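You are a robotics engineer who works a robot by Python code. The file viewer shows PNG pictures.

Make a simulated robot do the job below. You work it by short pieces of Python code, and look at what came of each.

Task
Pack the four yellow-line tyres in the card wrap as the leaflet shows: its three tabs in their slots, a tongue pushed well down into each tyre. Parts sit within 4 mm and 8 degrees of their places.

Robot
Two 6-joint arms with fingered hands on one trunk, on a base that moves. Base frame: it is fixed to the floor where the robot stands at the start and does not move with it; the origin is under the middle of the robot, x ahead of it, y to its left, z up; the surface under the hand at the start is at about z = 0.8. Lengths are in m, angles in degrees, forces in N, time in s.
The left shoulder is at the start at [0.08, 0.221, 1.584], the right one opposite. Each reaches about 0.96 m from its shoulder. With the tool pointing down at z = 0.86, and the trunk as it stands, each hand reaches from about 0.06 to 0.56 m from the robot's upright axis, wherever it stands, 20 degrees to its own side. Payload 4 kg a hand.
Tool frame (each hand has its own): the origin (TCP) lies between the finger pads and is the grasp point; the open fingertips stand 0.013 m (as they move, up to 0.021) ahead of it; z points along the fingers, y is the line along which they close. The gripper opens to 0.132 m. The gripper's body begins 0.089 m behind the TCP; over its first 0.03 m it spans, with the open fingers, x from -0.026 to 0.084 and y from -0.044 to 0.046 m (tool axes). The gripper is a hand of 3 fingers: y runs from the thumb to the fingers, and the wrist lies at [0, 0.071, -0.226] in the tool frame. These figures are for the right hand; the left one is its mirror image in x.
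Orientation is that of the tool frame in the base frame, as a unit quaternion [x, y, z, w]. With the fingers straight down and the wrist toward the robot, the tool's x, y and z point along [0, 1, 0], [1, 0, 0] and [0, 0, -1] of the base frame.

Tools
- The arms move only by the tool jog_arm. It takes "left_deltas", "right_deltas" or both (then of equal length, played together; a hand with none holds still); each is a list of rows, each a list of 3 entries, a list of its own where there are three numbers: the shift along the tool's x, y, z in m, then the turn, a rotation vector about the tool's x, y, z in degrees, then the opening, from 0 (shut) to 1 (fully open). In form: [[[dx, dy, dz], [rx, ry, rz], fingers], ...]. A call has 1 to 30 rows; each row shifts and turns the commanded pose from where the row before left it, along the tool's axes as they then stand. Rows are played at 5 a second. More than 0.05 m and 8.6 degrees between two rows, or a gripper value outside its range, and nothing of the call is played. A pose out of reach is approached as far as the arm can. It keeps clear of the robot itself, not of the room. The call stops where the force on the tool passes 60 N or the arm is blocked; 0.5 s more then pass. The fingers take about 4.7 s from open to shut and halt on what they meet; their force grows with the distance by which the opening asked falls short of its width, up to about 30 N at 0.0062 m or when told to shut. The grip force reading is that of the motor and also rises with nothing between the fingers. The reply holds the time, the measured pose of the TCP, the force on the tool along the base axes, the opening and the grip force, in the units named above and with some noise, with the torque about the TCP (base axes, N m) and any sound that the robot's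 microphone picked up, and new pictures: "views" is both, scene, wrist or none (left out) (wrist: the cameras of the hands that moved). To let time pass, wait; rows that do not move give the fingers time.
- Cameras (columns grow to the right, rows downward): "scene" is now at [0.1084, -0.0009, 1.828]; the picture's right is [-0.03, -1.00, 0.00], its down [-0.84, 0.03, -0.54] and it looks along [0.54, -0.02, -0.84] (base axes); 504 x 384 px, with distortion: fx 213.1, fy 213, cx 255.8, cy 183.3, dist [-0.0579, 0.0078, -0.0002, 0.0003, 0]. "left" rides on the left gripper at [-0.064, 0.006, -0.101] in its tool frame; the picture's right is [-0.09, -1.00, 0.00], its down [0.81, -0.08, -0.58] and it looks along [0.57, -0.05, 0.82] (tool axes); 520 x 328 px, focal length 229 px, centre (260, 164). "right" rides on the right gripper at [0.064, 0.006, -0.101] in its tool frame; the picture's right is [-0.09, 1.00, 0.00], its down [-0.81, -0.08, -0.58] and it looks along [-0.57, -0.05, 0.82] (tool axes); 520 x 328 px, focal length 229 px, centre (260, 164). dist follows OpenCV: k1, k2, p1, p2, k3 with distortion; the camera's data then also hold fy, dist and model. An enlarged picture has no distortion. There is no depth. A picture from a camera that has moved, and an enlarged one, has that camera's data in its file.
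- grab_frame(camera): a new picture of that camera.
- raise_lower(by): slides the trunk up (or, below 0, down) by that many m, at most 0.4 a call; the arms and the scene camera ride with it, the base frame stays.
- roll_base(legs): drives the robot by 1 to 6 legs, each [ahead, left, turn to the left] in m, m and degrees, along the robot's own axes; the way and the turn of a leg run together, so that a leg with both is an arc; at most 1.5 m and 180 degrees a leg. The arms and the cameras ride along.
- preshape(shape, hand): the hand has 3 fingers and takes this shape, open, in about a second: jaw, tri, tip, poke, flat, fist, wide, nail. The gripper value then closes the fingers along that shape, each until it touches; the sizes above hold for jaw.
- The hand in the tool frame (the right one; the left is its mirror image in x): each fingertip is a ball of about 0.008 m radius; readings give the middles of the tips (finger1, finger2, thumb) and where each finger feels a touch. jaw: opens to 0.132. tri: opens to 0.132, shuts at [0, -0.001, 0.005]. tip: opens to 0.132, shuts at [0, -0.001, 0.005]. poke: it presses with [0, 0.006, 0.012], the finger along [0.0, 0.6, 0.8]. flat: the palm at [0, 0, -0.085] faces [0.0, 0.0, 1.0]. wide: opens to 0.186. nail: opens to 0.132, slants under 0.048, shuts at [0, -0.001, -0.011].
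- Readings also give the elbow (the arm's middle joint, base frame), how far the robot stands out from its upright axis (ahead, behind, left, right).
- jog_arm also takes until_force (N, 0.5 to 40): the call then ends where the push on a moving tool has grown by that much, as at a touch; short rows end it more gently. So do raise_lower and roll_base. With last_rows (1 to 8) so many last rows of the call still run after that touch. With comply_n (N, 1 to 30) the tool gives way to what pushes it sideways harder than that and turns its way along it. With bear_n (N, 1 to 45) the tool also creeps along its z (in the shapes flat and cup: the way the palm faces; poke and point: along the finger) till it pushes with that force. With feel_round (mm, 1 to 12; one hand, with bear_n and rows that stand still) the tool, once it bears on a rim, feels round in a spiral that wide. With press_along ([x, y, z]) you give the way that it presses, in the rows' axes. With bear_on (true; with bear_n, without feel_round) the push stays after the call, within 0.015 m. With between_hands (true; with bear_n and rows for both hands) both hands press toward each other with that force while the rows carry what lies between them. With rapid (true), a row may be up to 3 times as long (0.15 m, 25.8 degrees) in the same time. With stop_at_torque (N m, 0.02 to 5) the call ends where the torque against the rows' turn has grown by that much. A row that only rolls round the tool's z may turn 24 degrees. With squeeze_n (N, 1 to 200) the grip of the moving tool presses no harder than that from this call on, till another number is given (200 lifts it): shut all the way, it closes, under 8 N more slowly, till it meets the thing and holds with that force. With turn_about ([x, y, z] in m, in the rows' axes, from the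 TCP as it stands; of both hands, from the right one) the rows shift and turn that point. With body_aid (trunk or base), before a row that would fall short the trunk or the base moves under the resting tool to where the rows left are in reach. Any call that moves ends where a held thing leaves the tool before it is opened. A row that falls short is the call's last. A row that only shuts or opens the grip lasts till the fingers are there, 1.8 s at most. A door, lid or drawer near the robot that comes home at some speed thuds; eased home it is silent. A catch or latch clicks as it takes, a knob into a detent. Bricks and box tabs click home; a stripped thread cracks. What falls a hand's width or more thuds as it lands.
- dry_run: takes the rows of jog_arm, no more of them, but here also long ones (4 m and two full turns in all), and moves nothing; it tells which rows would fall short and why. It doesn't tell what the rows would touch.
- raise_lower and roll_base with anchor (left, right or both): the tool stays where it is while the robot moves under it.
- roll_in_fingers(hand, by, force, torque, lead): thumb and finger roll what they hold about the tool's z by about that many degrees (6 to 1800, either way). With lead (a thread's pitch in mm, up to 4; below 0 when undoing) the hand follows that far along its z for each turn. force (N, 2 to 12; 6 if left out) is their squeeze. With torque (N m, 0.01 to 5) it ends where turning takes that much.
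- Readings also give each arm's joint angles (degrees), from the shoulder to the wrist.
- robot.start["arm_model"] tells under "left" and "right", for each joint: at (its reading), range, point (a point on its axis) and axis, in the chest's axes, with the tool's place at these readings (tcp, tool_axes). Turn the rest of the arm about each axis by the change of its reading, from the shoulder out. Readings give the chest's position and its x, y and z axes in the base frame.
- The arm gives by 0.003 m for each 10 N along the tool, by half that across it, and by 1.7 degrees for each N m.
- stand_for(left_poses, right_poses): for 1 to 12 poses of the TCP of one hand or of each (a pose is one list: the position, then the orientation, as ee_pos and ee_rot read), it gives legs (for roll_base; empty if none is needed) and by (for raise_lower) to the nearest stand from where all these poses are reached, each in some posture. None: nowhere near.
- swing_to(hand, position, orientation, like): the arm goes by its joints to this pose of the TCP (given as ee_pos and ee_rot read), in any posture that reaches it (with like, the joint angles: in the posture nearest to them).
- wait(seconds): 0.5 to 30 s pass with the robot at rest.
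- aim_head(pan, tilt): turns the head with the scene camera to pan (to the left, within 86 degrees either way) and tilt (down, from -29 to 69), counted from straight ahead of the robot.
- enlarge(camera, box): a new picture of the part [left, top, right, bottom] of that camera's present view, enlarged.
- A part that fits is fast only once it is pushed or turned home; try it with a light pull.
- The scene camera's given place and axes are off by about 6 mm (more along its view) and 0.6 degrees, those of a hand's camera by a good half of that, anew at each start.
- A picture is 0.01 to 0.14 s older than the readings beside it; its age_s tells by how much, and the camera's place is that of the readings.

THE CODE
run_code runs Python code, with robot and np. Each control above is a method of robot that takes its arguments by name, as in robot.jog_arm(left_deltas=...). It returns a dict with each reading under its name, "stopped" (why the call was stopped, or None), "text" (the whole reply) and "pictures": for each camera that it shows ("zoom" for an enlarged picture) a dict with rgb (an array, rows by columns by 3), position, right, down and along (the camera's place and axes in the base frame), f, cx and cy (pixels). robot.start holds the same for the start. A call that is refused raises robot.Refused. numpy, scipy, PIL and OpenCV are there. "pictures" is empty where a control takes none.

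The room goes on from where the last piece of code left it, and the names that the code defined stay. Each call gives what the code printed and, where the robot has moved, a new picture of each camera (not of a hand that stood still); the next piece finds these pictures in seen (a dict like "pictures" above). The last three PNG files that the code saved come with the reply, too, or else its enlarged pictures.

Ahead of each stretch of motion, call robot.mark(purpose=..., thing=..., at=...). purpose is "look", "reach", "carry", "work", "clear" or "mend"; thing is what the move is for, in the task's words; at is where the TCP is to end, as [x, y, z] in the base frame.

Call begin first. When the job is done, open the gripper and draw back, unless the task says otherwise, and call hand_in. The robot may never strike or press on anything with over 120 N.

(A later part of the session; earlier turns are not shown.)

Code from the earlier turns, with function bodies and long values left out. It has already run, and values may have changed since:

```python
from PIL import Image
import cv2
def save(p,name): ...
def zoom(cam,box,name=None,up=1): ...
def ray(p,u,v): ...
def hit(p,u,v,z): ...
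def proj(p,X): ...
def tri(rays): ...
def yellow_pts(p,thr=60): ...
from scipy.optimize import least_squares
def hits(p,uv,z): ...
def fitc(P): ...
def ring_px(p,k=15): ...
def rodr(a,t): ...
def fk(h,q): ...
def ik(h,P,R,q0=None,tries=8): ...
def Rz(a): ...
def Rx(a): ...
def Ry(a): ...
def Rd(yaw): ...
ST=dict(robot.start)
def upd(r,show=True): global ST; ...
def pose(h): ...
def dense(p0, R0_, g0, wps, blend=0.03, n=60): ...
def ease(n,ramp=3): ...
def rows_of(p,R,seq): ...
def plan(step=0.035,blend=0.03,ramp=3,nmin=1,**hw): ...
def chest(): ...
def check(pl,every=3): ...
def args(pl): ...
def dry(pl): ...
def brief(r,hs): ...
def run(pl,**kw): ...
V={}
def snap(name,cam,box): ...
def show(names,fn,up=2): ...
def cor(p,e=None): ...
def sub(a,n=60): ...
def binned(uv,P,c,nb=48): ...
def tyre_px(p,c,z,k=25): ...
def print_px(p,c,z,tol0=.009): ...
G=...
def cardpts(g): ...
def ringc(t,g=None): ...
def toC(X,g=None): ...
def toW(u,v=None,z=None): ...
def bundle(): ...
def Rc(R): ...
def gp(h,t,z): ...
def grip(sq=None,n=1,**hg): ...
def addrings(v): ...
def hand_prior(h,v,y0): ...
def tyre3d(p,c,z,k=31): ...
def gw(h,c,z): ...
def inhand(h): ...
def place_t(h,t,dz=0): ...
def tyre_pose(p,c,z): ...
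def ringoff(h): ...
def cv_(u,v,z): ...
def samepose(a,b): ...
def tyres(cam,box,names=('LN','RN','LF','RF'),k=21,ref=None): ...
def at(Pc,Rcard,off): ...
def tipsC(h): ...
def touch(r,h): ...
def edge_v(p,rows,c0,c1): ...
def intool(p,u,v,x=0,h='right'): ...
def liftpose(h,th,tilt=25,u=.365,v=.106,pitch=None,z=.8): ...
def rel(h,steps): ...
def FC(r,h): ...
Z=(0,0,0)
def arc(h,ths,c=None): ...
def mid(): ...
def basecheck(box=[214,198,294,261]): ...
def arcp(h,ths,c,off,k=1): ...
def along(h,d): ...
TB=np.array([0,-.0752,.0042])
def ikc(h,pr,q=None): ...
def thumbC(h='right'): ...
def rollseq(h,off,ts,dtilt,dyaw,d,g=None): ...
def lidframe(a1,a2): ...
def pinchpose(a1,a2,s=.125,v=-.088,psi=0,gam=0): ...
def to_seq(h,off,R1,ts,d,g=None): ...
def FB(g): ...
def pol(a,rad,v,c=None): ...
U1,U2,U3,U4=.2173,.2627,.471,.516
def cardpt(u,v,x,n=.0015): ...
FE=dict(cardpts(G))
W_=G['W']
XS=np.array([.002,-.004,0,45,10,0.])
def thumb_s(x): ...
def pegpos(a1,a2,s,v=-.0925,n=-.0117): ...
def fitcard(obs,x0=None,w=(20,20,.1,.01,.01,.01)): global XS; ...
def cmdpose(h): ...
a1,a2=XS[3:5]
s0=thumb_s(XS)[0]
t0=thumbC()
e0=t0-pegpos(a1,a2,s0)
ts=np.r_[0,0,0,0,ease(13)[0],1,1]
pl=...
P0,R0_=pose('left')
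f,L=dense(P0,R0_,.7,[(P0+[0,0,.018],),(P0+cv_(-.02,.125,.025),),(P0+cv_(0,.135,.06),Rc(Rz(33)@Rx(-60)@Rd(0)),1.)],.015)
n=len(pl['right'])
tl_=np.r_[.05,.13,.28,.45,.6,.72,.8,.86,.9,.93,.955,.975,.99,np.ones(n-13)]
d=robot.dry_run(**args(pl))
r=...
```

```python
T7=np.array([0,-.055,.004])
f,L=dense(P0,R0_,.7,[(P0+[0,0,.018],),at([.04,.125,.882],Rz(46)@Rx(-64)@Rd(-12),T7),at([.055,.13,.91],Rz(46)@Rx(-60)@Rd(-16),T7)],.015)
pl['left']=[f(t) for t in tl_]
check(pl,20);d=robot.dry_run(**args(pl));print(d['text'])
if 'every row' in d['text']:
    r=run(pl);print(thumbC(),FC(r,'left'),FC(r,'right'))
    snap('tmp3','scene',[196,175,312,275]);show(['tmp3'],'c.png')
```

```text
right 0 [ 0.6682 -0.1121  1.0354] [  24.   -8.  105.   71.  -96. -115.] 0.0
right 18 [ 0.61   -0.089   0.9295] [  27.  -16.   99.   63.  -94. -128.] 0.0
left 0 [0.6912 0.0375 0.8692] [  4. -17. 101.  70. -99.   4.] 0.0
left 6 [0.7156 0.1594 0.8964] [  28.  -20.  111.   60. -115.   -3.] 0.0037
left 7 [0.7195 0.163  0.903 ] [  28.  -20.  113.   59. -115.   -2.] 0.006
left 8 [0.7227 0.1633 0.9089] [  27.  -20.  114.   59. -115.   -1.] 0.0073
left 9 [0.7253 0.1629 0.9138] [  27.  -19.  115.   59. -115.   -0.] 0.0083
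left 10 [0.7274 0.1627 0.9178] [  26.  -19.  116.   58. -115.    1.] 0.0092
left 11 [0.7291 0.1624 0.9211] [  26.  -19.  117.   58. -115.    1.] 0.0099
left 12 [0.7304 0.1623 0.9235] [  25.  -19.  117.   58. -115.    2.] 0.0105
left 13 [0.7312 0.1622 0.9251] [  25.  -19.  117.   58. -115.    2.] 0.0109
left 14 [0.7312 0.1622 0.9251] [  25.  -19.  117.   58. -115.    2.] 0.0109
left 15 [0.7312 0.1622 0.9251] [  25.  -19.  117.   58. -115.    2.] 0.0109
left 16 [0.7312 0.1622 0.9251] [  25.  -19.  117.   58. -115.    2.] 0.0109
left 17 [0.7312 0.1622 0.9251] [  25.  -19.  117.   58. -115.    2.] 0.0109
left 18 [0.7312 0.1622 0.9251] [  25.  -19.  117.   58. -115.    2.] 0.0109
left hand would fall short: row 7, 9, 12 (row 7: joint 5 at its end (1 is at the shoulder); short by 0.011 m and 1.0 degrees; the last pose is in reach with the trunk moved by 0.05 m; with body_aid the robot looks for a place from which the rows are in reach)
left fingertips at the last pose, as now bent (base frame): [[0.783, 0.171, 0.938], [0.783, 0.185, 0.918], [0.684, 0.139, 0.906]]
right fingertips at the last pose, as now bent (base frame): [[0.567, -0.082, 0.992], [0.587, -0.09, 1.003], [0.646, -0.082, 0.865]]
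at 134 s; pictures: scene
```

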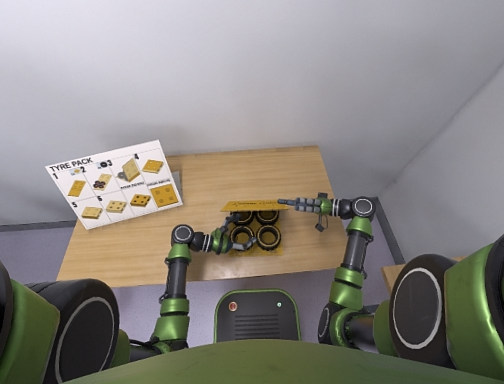

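```python
f,L=dense(P0,R0_,.7,[(P0+[0,0,.018],),at([.045,.123,.882],Rz(52)@Rx(-66)@Rd(-12),T7),at([.06,.125,.90],Rz(52)@Rx(-64)@Rd(-18),T7)],.015)
pl['left']=[f(t) for t in tl_]
d=robot.dry_run(**args(pl));print(d['text'])
if 'every row' in d['text']:
    r=run(pl);print(thumbC(),FC(r,'left'),FC(r,'right'))
    snap('tmp3','scene',[196,175,312,275]);show(['tmp3'],'c.png')
```

```text
every row is in reach
left fingertips at the last pose, as now bent (base frame): [[0.781, 0.175, 0.933], [0.781, 0.187, 0.912], [0.687, 0.133, 0.895]]
right fingertips at the last pose, as now bent (base frame): [[0.567, -0.082, 0.992], [0.587, -0.09, 1.003], [0.646, -0.082, 0.865]]
right pos [ 0.6099 -0.0863  0.9302] F [0.1, 0.8, 1.1] T [0.01, -0.09, 0.03] gap 0.1318 gf 0.0 q [27.5, -16.2, 0.0, 99.2, 63.3, -94.5, -128.4]
left pos [0.7323 0.161  0.9125] F [0.0, -0.4, 0.4] T [0.01, 0.0, -0.03] gap 0.0929 gf 0.2 q [27.5, -21.0, 0.0, 115.9, 59.1, -111.8, -0.9]
  > left_mean force: [-0.08, 0.05, 0.02]
  > right_mean force: [0.46, -0.07, 1.06]
  > right_touch: [-, -, [0.0049, -0.0831, 0.0]]
  > left joints allow a turn about the tool's z of: [30.0, -60.0]
  > right joints allow a turn about the tool's z of: [30.0, -40.0]
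[ 0.0787 -0.0912  0.8643] [-0.0906  0.0262  0.02  ] [0.4616 0.0586 1.06  ]
at 138 s; pictures: scene, right, left, c.png
```

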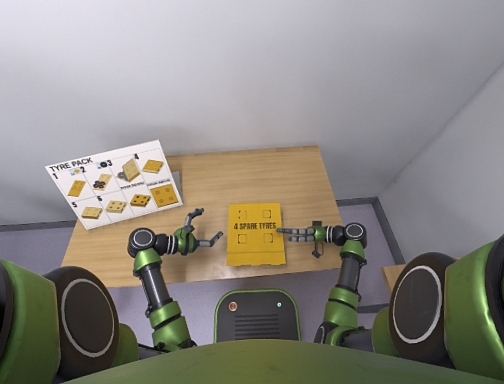

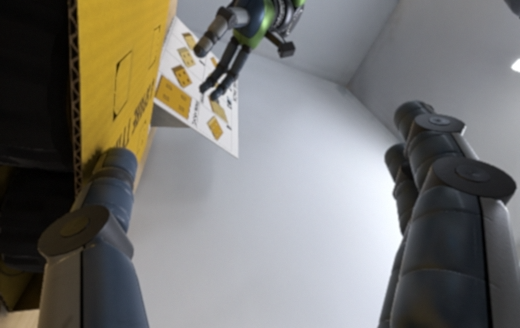

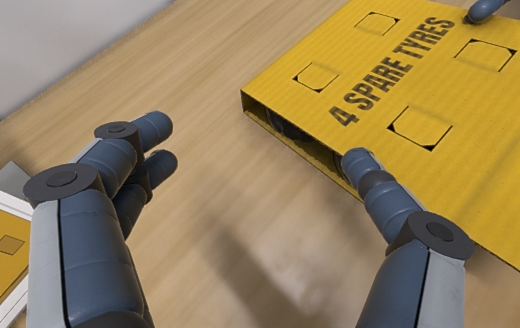

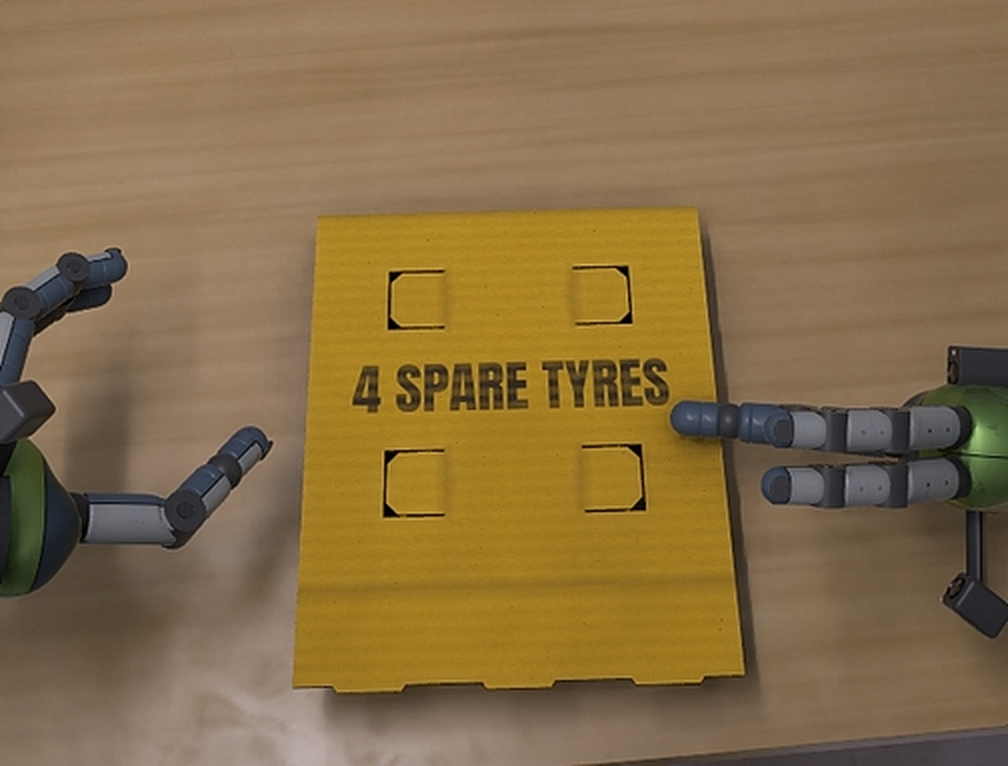

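```python
snap('tmp','left',[225,50,385,185]);show(['tmp'],'a.png')
def bright(p,gam=.5):
    return (255*(np.asarray(p['rgb'])/255.)**gam).astype(np.uint8)
snap('tmp2','right',[0,0,200,328]);show([bright(V['tmp2'])],'b.png')
```

```text
at 138 s; pictures: a.png, b.png
```

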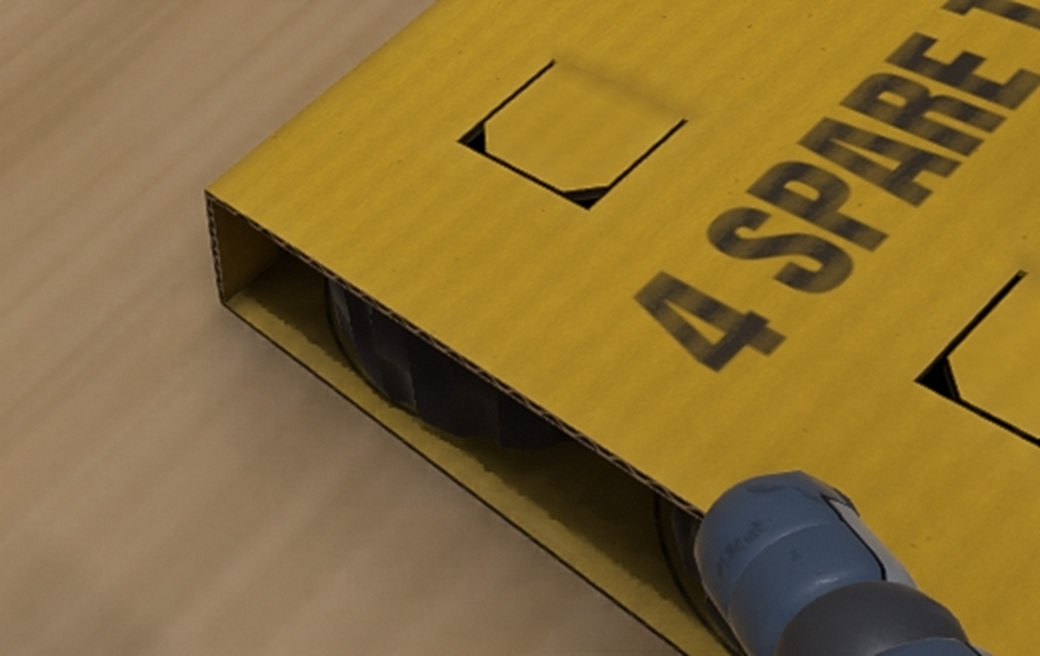

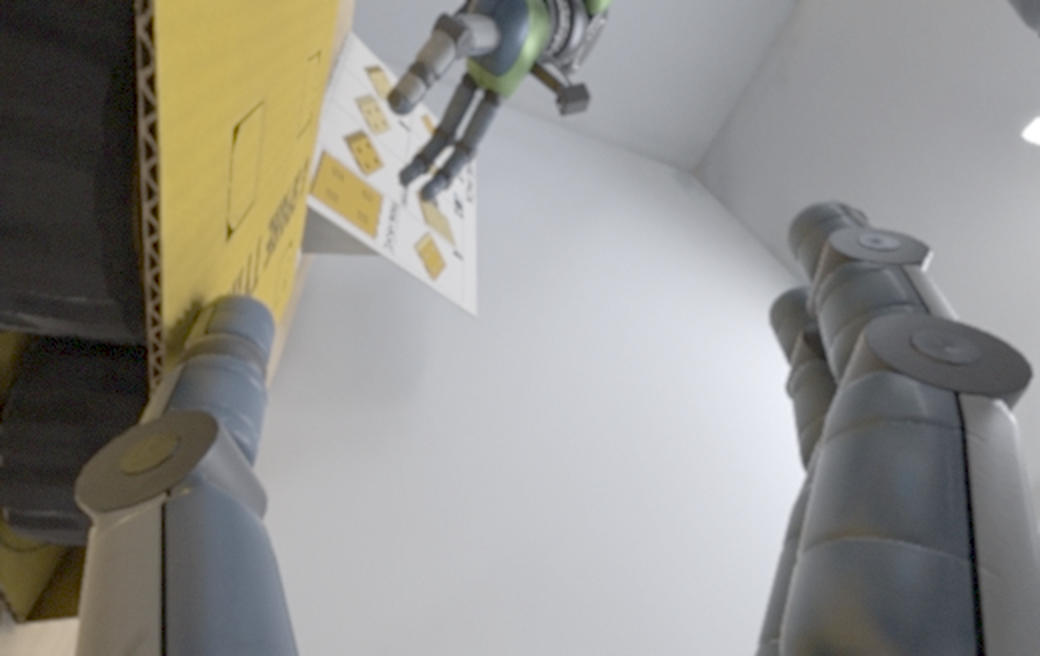

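```python
def out(**d): return {k:(u[0],u[1],-.0015) for k,u in d.items()}
FE.update(c1L=(U1,W_),c2L=(U2,W_))
ob=[(V['tmp3'],out(BL=(293,686),BR=(746,674),LNn=(388,272),LNf=(387,329),LFn=(384,450),LFf=(384,517),RNn=(630,265),RNf=(633,323),RFn=(642,443),RFf=(647,511))),
(V['tmp'],dict(out(LNn=(456,141),LNf=(589,210),LFn=(914,381)),c2L=(209,197,0),c1L=(224,303,0)))]
fitcard(ob,x0=[.002,-.004,.2,90,88,0],w=(20,20,.1,.01,.01,1))
def hitv(p,u,v,vv):
    o,d=ray(cor(p),u/2,v/2);o=toC(o);d=d@Rz(G['hd']);return o+d*(vv-o[1])/d[1]
print(hitv(V['tmp'],204,191,W_+XS[1]),hitv(V['tmp'],221,304,W_+XS[1]),hitv(V['tmp'],685,655,W_+XS[1]),hitv(V['tmp'],700,511,W_+XS[1]))
print(cardpt(U2,0,XS,0),cardpt(U3,0,XS,0),cardpt(0,0,XS),thumb_s(XS))
```

```text
card [  0.0029  -0.0036   0.3598 102.3837  75.2286  -0.8277] rms 1.94
[0.2117 0.1023 0.8411] [0.2231 0.1023 0.7942] [0.0751 0.1023 0.7943] [0.0802 0.1023 0.8482]
[ 0.2105 -0.003   0.8458] [ 0.0024 -0.0043  0.8545] [ 0.003  -0.0043  0.803 ] [ 0.133   0.0118 -0.0129]
at 138 s; pictures: none, as the robot has not moved
```

```python
def overlay(p,x,fn,gam=.55,ty=None,up=2):
    im=cv2.resize(bright(p,gam),None,fx=up,fy=up,interpolation=cv2.INTER_CUBIC);q=cor(p)
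    def poly(P,c):
        P=np.array([toW(a) for a in P]);ok=(P-q['position'])@q['along']>.01;uv=proj(q,P)*up
        for i in range(len(P)-1):
            if ok[i] and ok[i+1]: cv2.line(im,tuple((uv[i]*16).astype(int).tolist()),tuple((uv[i+1]*16).astype(int).tolist()),c,1,cv2.LINE_AA,4)
    for sg in(1,-1): poly([cardpt(u,sg*W_,x,0) for u in np.r_[np.linspace(0,U1,8),np.linspace(U2,U3,8),U4]],(255,0,0))
    for t in('LN','LF','RN','RF'):
        c=ringc(t);a=np.linspace(0,2*np.pi,60)
        poly([cardpt(c[0]+G['rr']*np.cos(b),c[1]+G['rr']*np.sin(b),x) for b in a],(0,255,255))
    Image.fromarray(im).save(fn)
overlay(V['tmp'],XS,'a.png');overlay(V['tmp2'],XS,'b.png')
snap('tmp4','left',[232,85,332,170]);show([bright(V['tmp4'],.45)],'c.png')
print(hitv(V['tmp2'],14,622,-W_+XS[1]))
```

```text
[ 0.2177 -0.1095  0.799 ]
at 138 s; pictures: a.png, b.png, c.png
```

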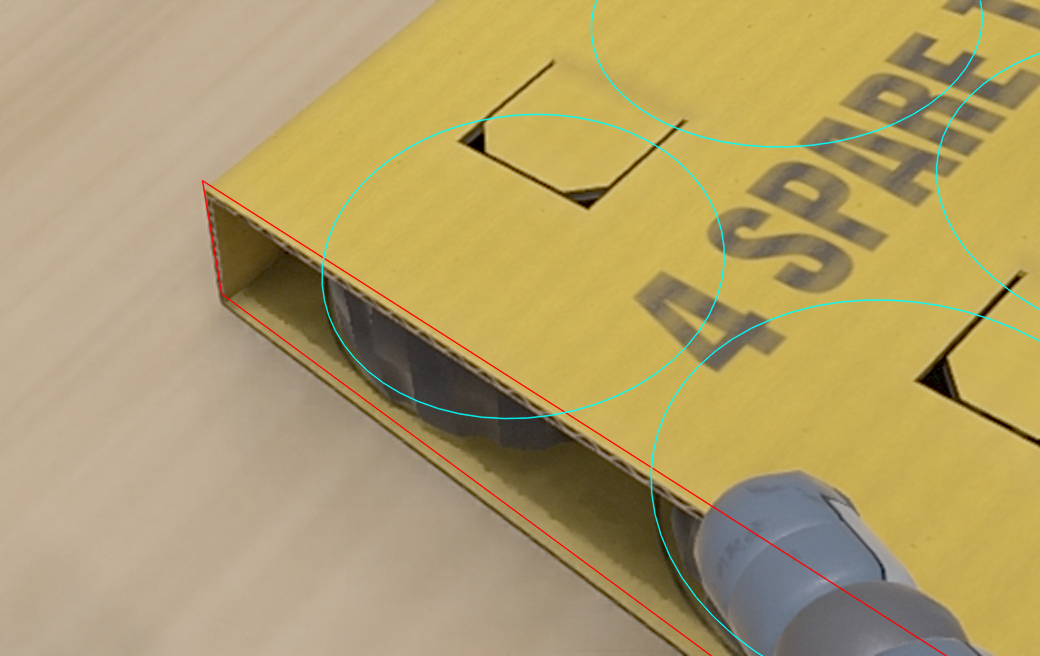

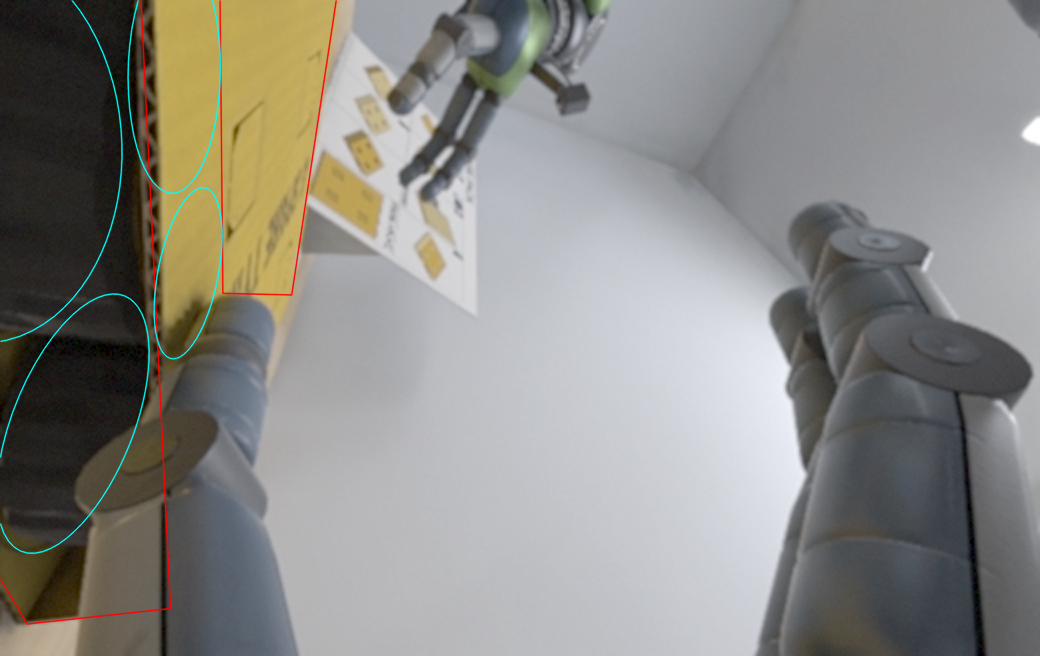

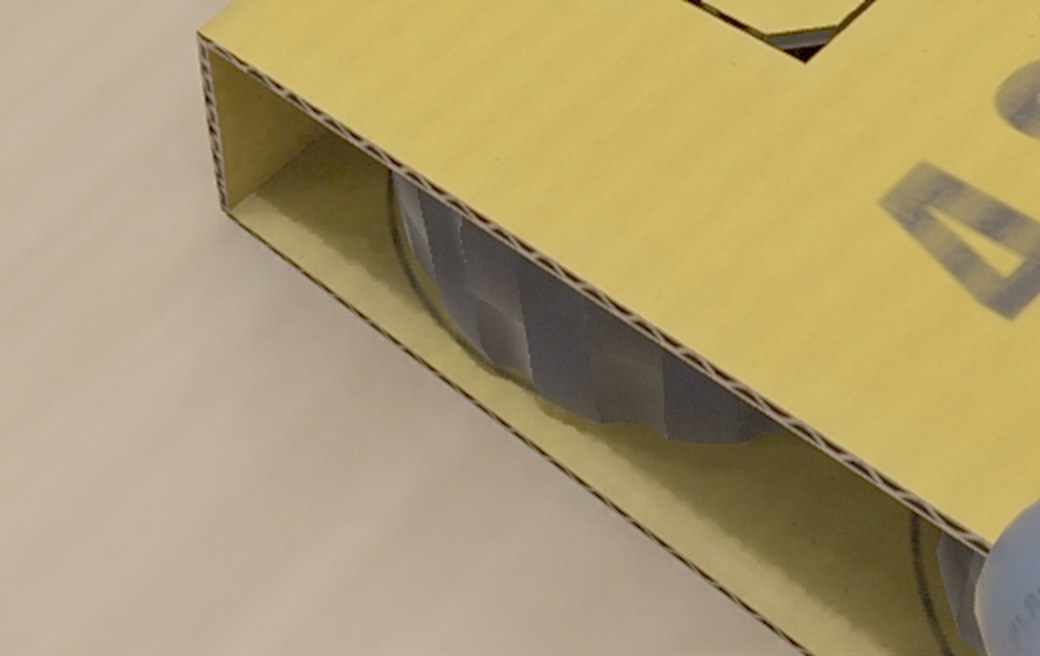

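```python
q=cor(V['tmp4'])
def H(p,pts,z): return toC(hits(cor(p),np.array(pts)/2,z))[:,:2]
print('base edge',H(V['tmp4'],[(229,210),(520,433),(812,655)],.803))
rg=H(V['tmp4'],[(391,180),(395,235),(415,290),(455,340),(500,372)],.803);rn=H(V['tmp4'],[(915,520),(917,570),(930,620),(947,652)],.803)
def cfit(P,r,c0):
    s=least_squares(lambda c:np.r_[np.linalg.norm(P-c,axis=1)-r,.05*(c-c0)],c0);return s.x,np.abs(s.fun[:-2]).max()
c0=ringc('LF')+XS[:2];print('LF ring',cfit(rg,G['rr'],c0));print('LN ring',cfit(rn,G['rr'],ringc('LN')+XS[:2]),rn)
ty=H(V['tmp4'],[(490,364),(531,380),(545,402),(600,423),(668,440),(735,443)],.805);print('LF tyre',cfit(ty,.0488,c0),ty)
print('LN tyre',H(V['tmp4'],[(953,622),(974,647)],.805))
snap('tmp5','right',[0,130,110,328]);show([bright(V['tmp5'],.42)],'a.png')
snap('tmp6','right',[0,0,130,200]);show([bright(V['tmp6'],.42)],'b.png')
snap('tmp7','left',[400,170,520,300]);show([bright(V['tmp7'],.5)],'c.png')
```

```text
base edge [[0.2153 0.1049]
 [0.1501 0.1053]
 [0.0971 0.1055]]
LF ring (array([0.1634, 0.0516]), np.float64(0.00018997431156338868))
LN ring (array([0.062 , 0.0515]), np.float64(0.00020168893773201552)) [[0.1    0.0812]
 [0.095  0.087 ]
 [0.0892 0.0917]
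 [0.0848 0.094 ]]
LF tyre (array([0.1568, 0.0512]), np.float64(0.0013083595135270146)) [[0.1607 0.1004]
 [0.1541 0.0986]
 [0.15   0.1   ]
 [0.1415 0.0976]
 [0.1324 0.0937]
 [0.1251 0.0881]]
LN tyre [[0.0865 0.091 ]
 [0.0824 0.0921]]
at 138 s; pictures: a.png, b.png, c.png
```

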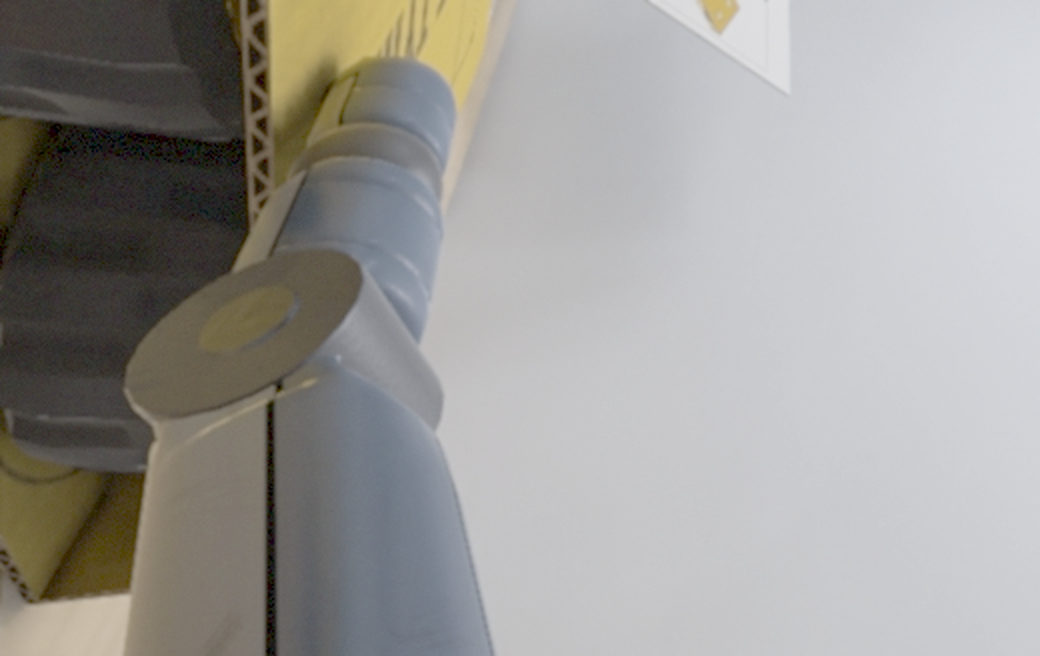

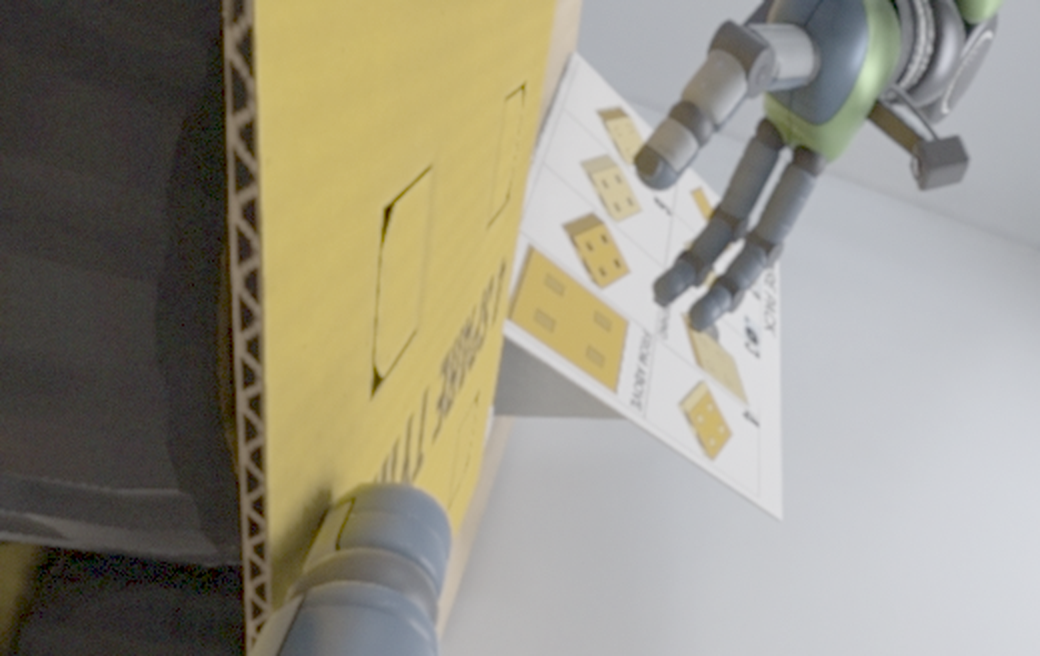

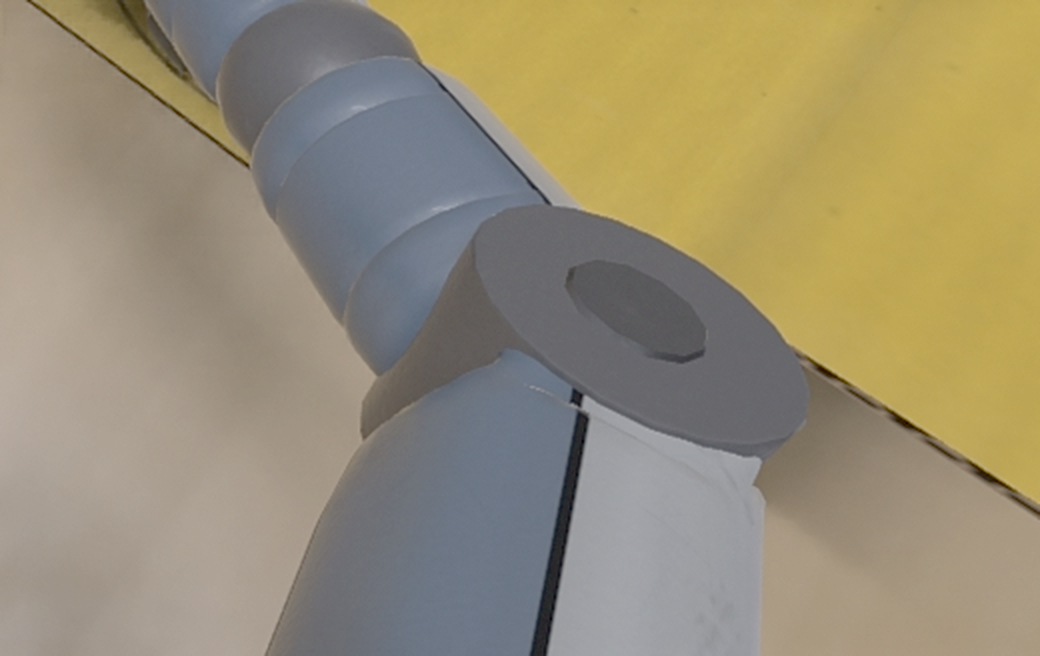

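```python
Rh=Rz(22)@Rx(-55)@Rd(-3)
hp=np.array([.2065,0.0,.859])
robot.mark(purpose='mend',thing="the card wrap's leaning back wall",at=at(hp,Rh,FB(.7))[0].tolist())
pl=plan(step=.03,blend=.02,left=[at(hp+[0,.01,.03],Rh,FB(.7)),at(hp,Rh,FB(.7))])
check(pl,20);print([round(toC(p+R@T7)[2],3) for p,R,g in pl['left']]);d=robot.dry_run(**args(pl));print(d['text'])
if 'every row' in d['text']:
    r=run(pl);print(tipsC('left'),FC(r,'left'))
    snap('tmp3','scene',[196,175,312,275]);show(['tmp3'],'c.png')
    snap('tmp','left',[60,60,300,230]);show(['tmp'],'a.png')
```

```text
left 0 [0.7328 0.152  0.9119] [  25.  -20.  115.   59. -112.    1.] 0.0
left 9 [ 0.7393 -0.0343  0.8694] [  -7.    1.   91.   62. -107.   15.] 0.0
[np.float64(0.897), np.float64(0.896), np.float64(0.896), np.float64(0.895), np.float64(0.895), np.float64(0.895), np.float64(0.895), np.float64(0.887), np.float64(0.873), np.float64(0.865)]
every row is in reach
left fingertips at the last pose, as now bent (base frame): [[0.793, -0.042, 0.877], [0.792, -0.028, 0.857], [0.684, -0.042, 0.863]]
left pos [ 0.7384 -0.0344  0.8682] F [-0.7, -0.5, -0.1] T [0.0, 0.02, 0.01] gap 0.0929 gf 0.0 q [-7.8, 0.4, 0.0, 91.2, 61.4, -106.3, 15.4]
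  > right_touch: [-, -, [0.0052, -0.0821, 0.0011]]
  > left joints allow a turn about the tool's z of: [180.0, -150.0]
[[ 0.2089 -0.0135  0.8775]
 [ 0.2049 -0.0004  0.8579]
 [ 0.105  -0.0441  0.8627]] [-0.5364 -0.6725 -0.1   ]
at 140 s; pictures: scene, left, c.png, a.png
```

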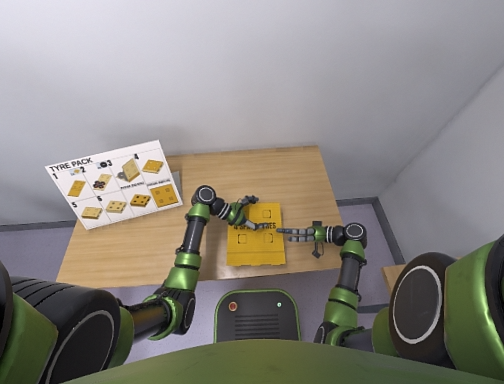

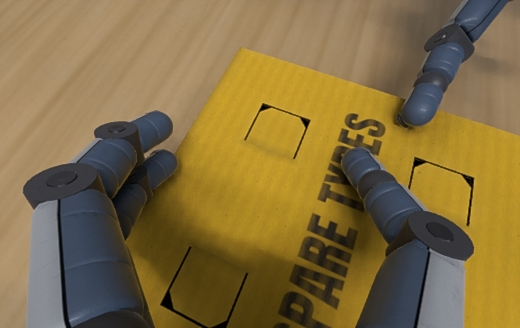

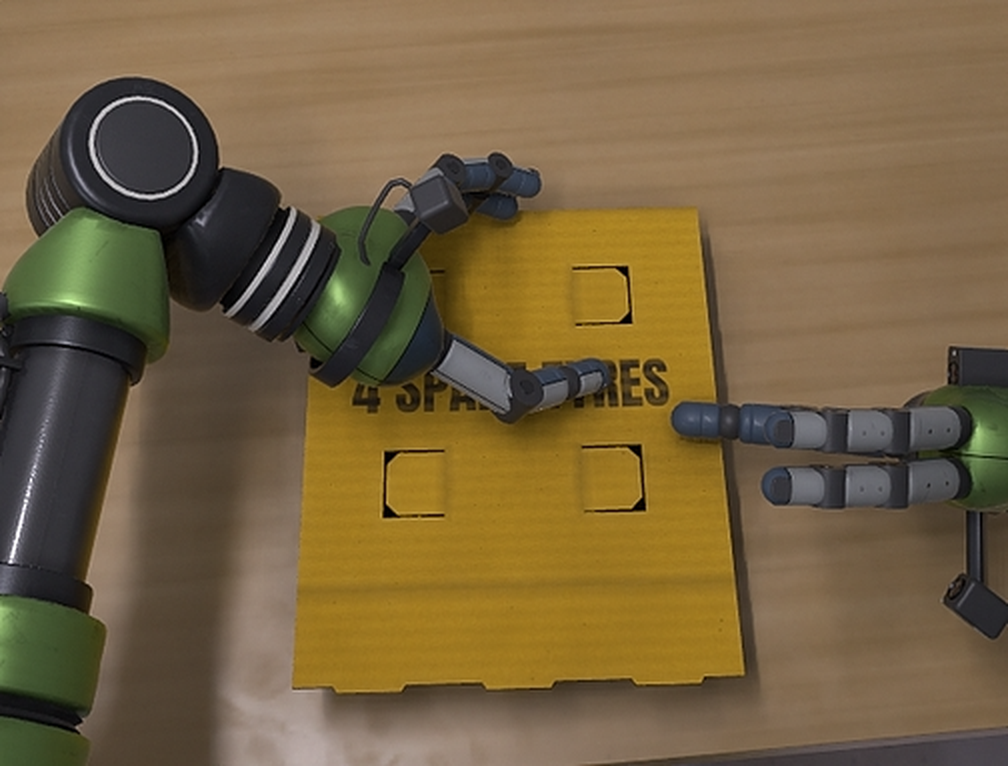

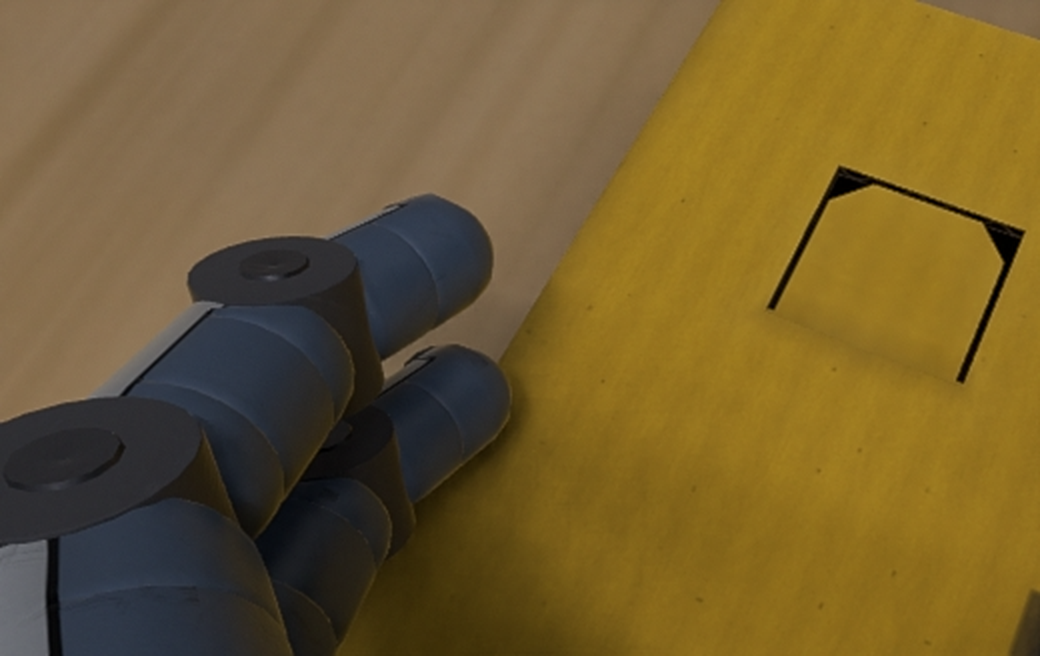

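```python
e=H(V['tmp'],[(722,0),(500,362)],.8473);print(e)
du=float(np.clip(e[1,0]-.006-.205,-.003,.003));print(du)
pl=dict(left=rel('left',[(du,0,-.002),(0,0,-.003),(0,0,-.003)]+[Z]*2+[(.0015,0,0)]+[(.002,0,.0002)]*4+[(.0015,0,0)]+[Z]*3))
r=run(pl,bear_n=14,bear_on=True,press_along=along('left',(0,0,-1)));print(tipsC('left'),FC(r,'left'),FC(r,'right'))
snap('tmp3','scene',[196,175,312,275]);show(['tmp3'],'c.png')
old=V['tmp5'];snap('tmp5','right',[0,130,110,328]);show([bright(old,.42)[:,:260],bright(V['tmp5'],.42)[:,:260]],'a.png')
```

```text
[[ 0.2065 -0.0935]
 [ 0.2064 -0.011 ]]
-0.003
left pos [ 0.7446 -0.0379  0.8617] F [-2.2, -0.6, 8.6] T [-0.05, 0.44, -0.07] gap 0.0949 gf 9.1 q [-7.4, 1.9, 0.0, 88.3, 61.6, -106.4, 14.3]
  > left_mean force: [-3.77, 1.57, 11.13]
  > left_still pressing with: 14
  > left_touch: [-, [0.0172, 0.0556, 0.0076], [0.0047, -0.0623, 0.0133]]
  > right_mean force: [0.32, 0.14, -0.08]
  > left joints allow a turn about the tool's z of: [180.0, -150.0]
[[ 0.2159 -0.0152  0.8705]
 [ 0.2181 -0.0002  0.8513]
 [ 0.1107 -0.046   0.858 ]] [-4.0558  0.478  11.13  ] [ 0.2695  0.2222 -0.08  ]
at 144 s; pictures: scene, left, c.png, a.png
```

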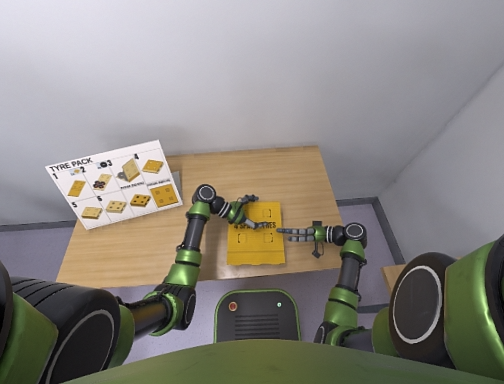

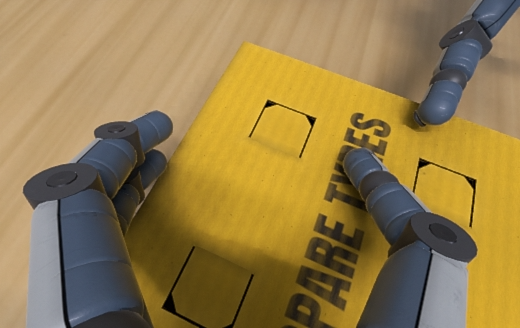

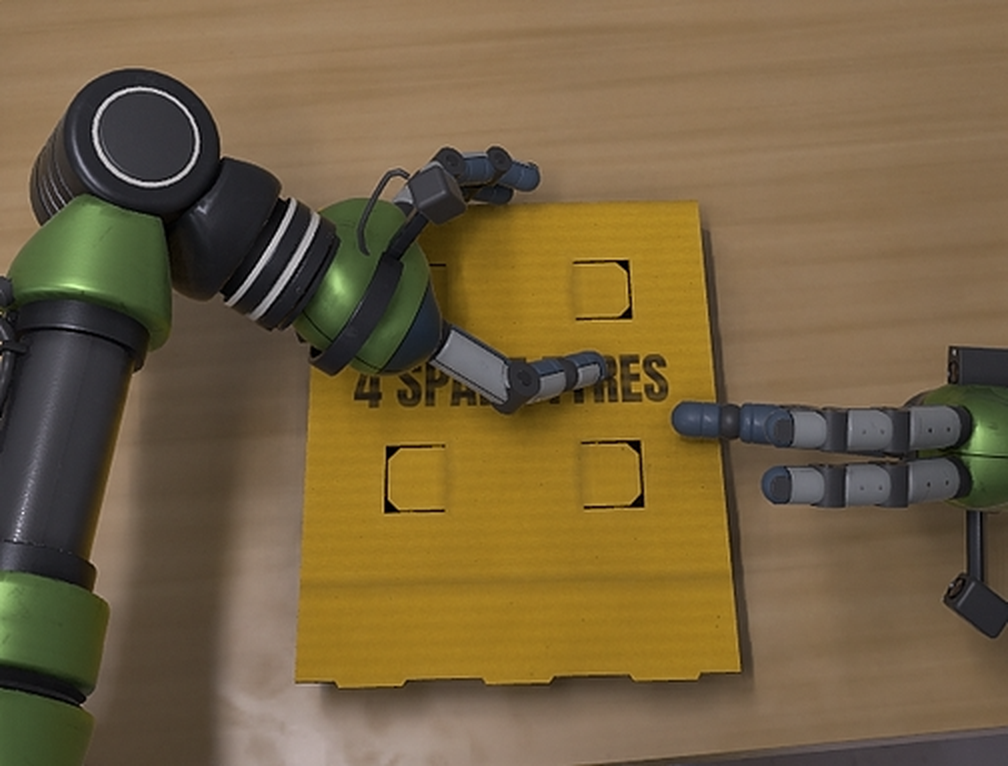

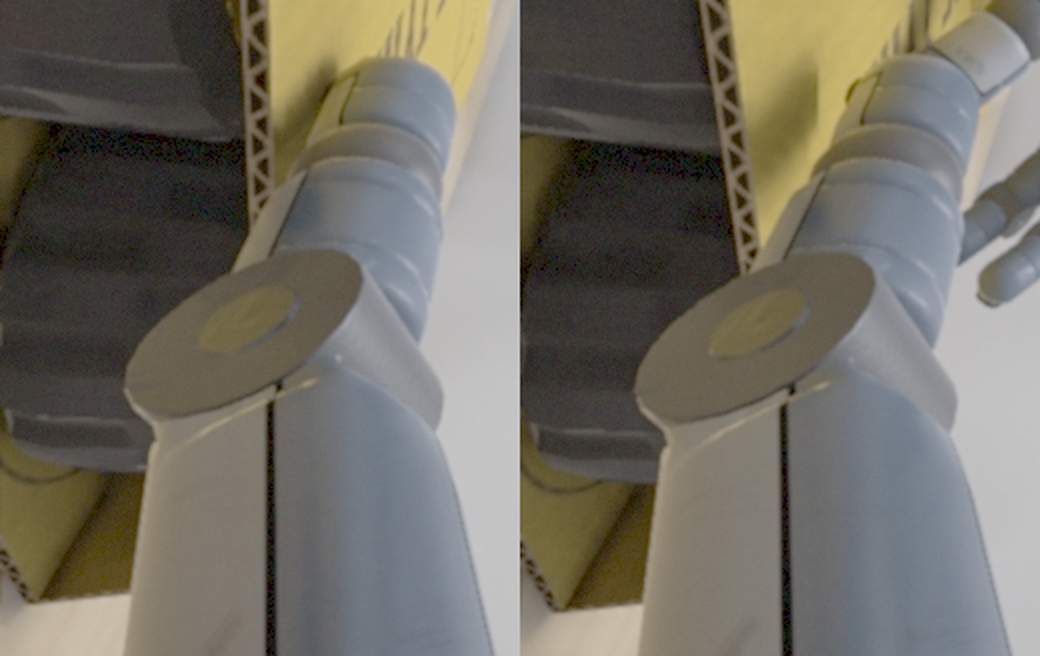

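```python
sp=out(BL=(295,682),BR=(741,670),LFn=(385,446),LFf=(385,513),RNn=(630,260),RNf=(633,319),RFn=(641,439),RFf=(645,507))
print({k:H(V['tmp3'],[u[:2]],.849)[0] for k,u in sp.items()},H(V['tmp3'],[(698,201)],.8475))
print('c1 old',hitv(old,30,602,-W_+XS[1]),'new',hitv(V['tmp5'],550-520,610,-W_+XS[1]))
print('wall old',hitv(old,128,596,-W_+XS[1]),'new',hitv(V['tmp5'],643-520,605,-W_+XS[1]))
print('lid top old',hitv(old,268,0,-W_+XS[1]),hitv(old,274,190,-W_+XS[1]),'new',hitv(V['tmp5'],724-520,0,-W_+XS[1]),hitv(V['tmp5'],759-520,250,-W_+XS[1]))
snap('tmp','left',[60,20,360,230]);show(['tmp'],'a.png')
snap('tmp6','right',[0,255,110,328]);show([bright(V['tmp6'],.5)],'b.png')
print(old['position'],V['tmp5']['position'],old['along'],V['tmp5']['along'])
```

```text
{'BL': array([-0.0383,  0.1021]), 'BR': array([-0.0384, -0.1101]), 'LFn': array([0.0759, 0.0615]), 'LFf': array([0.0413, 0.0609]), 'RNn': array([ 0.177 , -0.0706]), 'RNf': array([ 0.1423, -0.0701]), 'RFn': array([ 0.076, -0.07 ]), 'RFf': array([ 0.0409, -0.0697])} [[ 0.2128 -0.1111]]
c1 old [ 0.2189 -0.1095  0.7999] new [ 0.2267 -0.1095  0.7966]
wall old [ 0.2175 -0.1095  0.8169] new [ 0.2257 -0.1095  0.8132]
lid top old [ 0.0514 -0.1095  0.8538] [ 0.0838 -0.1095  0.8524] new [ 0.0537 -0.1095  0.8463] [ 0.0988 -0.1095  0.846 ]
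[ 0.5244 -0.1622  0.8908] [ 0.5235 -0.1635  0.8909] [0.731  0.5906 0.3416] [0.7322 0.5909 0.3388]
at 144 s; pictures: a.png, b.png
```

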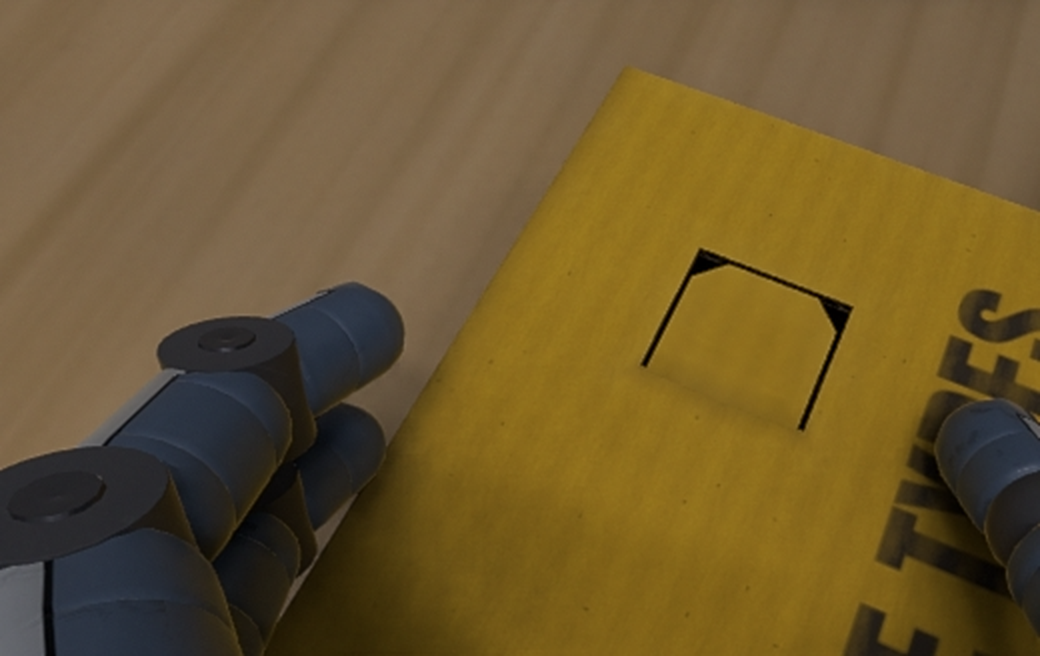

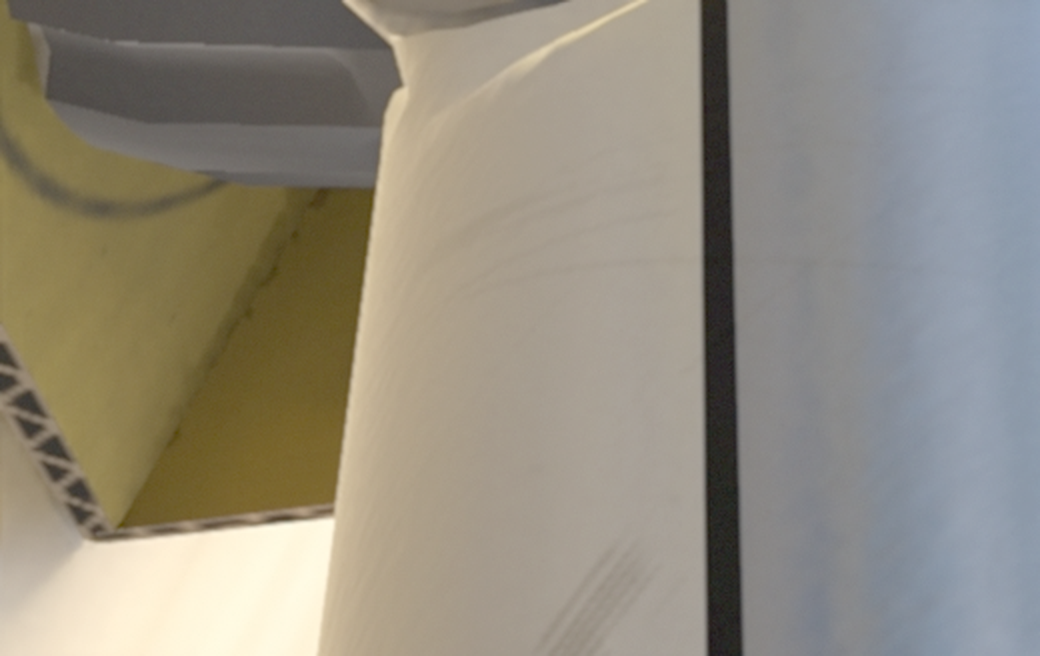

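```python
def planeN(p,a,b):
    d1=ray(cor(p),a[0]/2,a[1]/2)[1];d2=ray(cor(p),b[0]/2,b[1]/2)[1];n=np.cross(d1,d2);return (n/np.linalg.norm(n))@Rz(G['hd'])
def lean(p,a,b):
    n=planeN(p,a,b);d=np.cross(n,[0,1,0]);d*=np.sign(d[2]) if abs(d[2])>abs(d[0]) else np.sign(d[0]);return np.degrees(np.arctan2(d[2],d[0]))
p=V['tmp6']
print(lean(p,(90,541),(333,516)),lean(p,(117,527),(334,505)),'base',lean(p,(0,330),(117,527)),lean(p,(0,395),(90,541)))
print('crease',H(p,[(117,527),(335,190)],.803),'edge',H(p,[(0,330)],.803))
rg=H(p,[(0,135),(30,178),(70,203),(120,209),(170,202),(220,185)],.803);print(rg,cfit(rg,G['rr'],ringc('RF')+XS[:2]))
o,d=ray(cor(p),300/2,187/2);o=toC(o);d=d@Rz(G['hd']);nn=np.array([-d[1],d[0]])/np.hypot(d[0],d[1]);c=cfit(rg,G['rr'],ringc('RF')+XS[:2])[0];print(o,nn,(c-o[:2])@nn)
print('left cam lid',H(V['tmp'],[(627,67),(699,248),(853,307)],.848))
```

```text
101.14562615080412 101.0697289499426 base 0.1506474591289794 0.14547190726463674
crease [[ 0.2157 -0.1135]
 [ 0.219  -0.0852]] edge [[ 0.1822 -0.1135]]
[[ 0.1669 -0.1077]
 [ 0.1735 -0.1073]
 [ 0.1802 -0.1057]
 [ 0.187  -0.1027]
 [ 0.1932 -0.0991]
 [ 0.199  -0.0949]] (array([ 0.1659, -0.0594]), np.float64(0.00014747420916568638))
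[-0.0126 -0.201   0.891 ] [-0.4481  0.894 ] 0.046610411791611774
left cam lid [[ 0.2092 -0.1078]
 [ 0.1743 -0.0682]
 [ 0.1398 -0.0684]]
at 144 s; pictures: none, as the robot has not moved
```

```python
P,R=pose('left');tc=toC(P+R@np.array([0.0172,0.0556,0.0076]));print('corner touch',tc)
uc=tc[0]+.0005
Rh=Rz(22)@Rx(-55)@Rd(1.2)
Pc,_=cmdpose('left')
seq=[(Pc+[0,0,.005],R,.7),(Pc+[0,0,.011],Rc(Rz(22)@Rx(-55)@Rd(-1)),.7)]+[(*at([uc-.004,0,.859],Rh,FB(.7)),.7),(*at([uc-.008,0,.858],Rh,FB(.7)),.7)]
r=upd(robot.jog_arm(left_deltas=rows_of(Pc,R,seq)));brief(r,['left']);print(tipsC('left'))
snap('tmp','left',[60,20,360,230]);show(['tmp'],'a.png')
snap('tmp3','scene',[196,175,312,275]);show(['tmp3'],'c.png')
```

```text
corner touch [ 0.2138 -0.0009  0.845 ]
STOPPED: stopped in row 4 (left hand): the held thing left the tool; the commanded pose is now the measured one
left pos [ 0.7424 -0.0347  0.8732] F [0.6, -0.6, -0.5] T [-0.01, -0.01, 0.01] gap 0.0937 gf 0.0 q [-7.4, 0.5, 0.0, 91.8, 63.3, -105.9, 19.2]
  > right_touch: [-, -, [0.0052, -0.0825, 0.0025]]
  > left joints allow a turn about the tool's z of: [190.0, -140.0]
  > stopped in row 4 (left hand): the held thing left the tool; the commanded pose is now the measured one
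[[ 0.213  -0.0114  0.879 ]
 [ 0.2079  0.0019  0.8598]
 [ 0.1095 -0.0451  0.8711]]
at 145 s; pictures: scene, left, a.png, c.png
```

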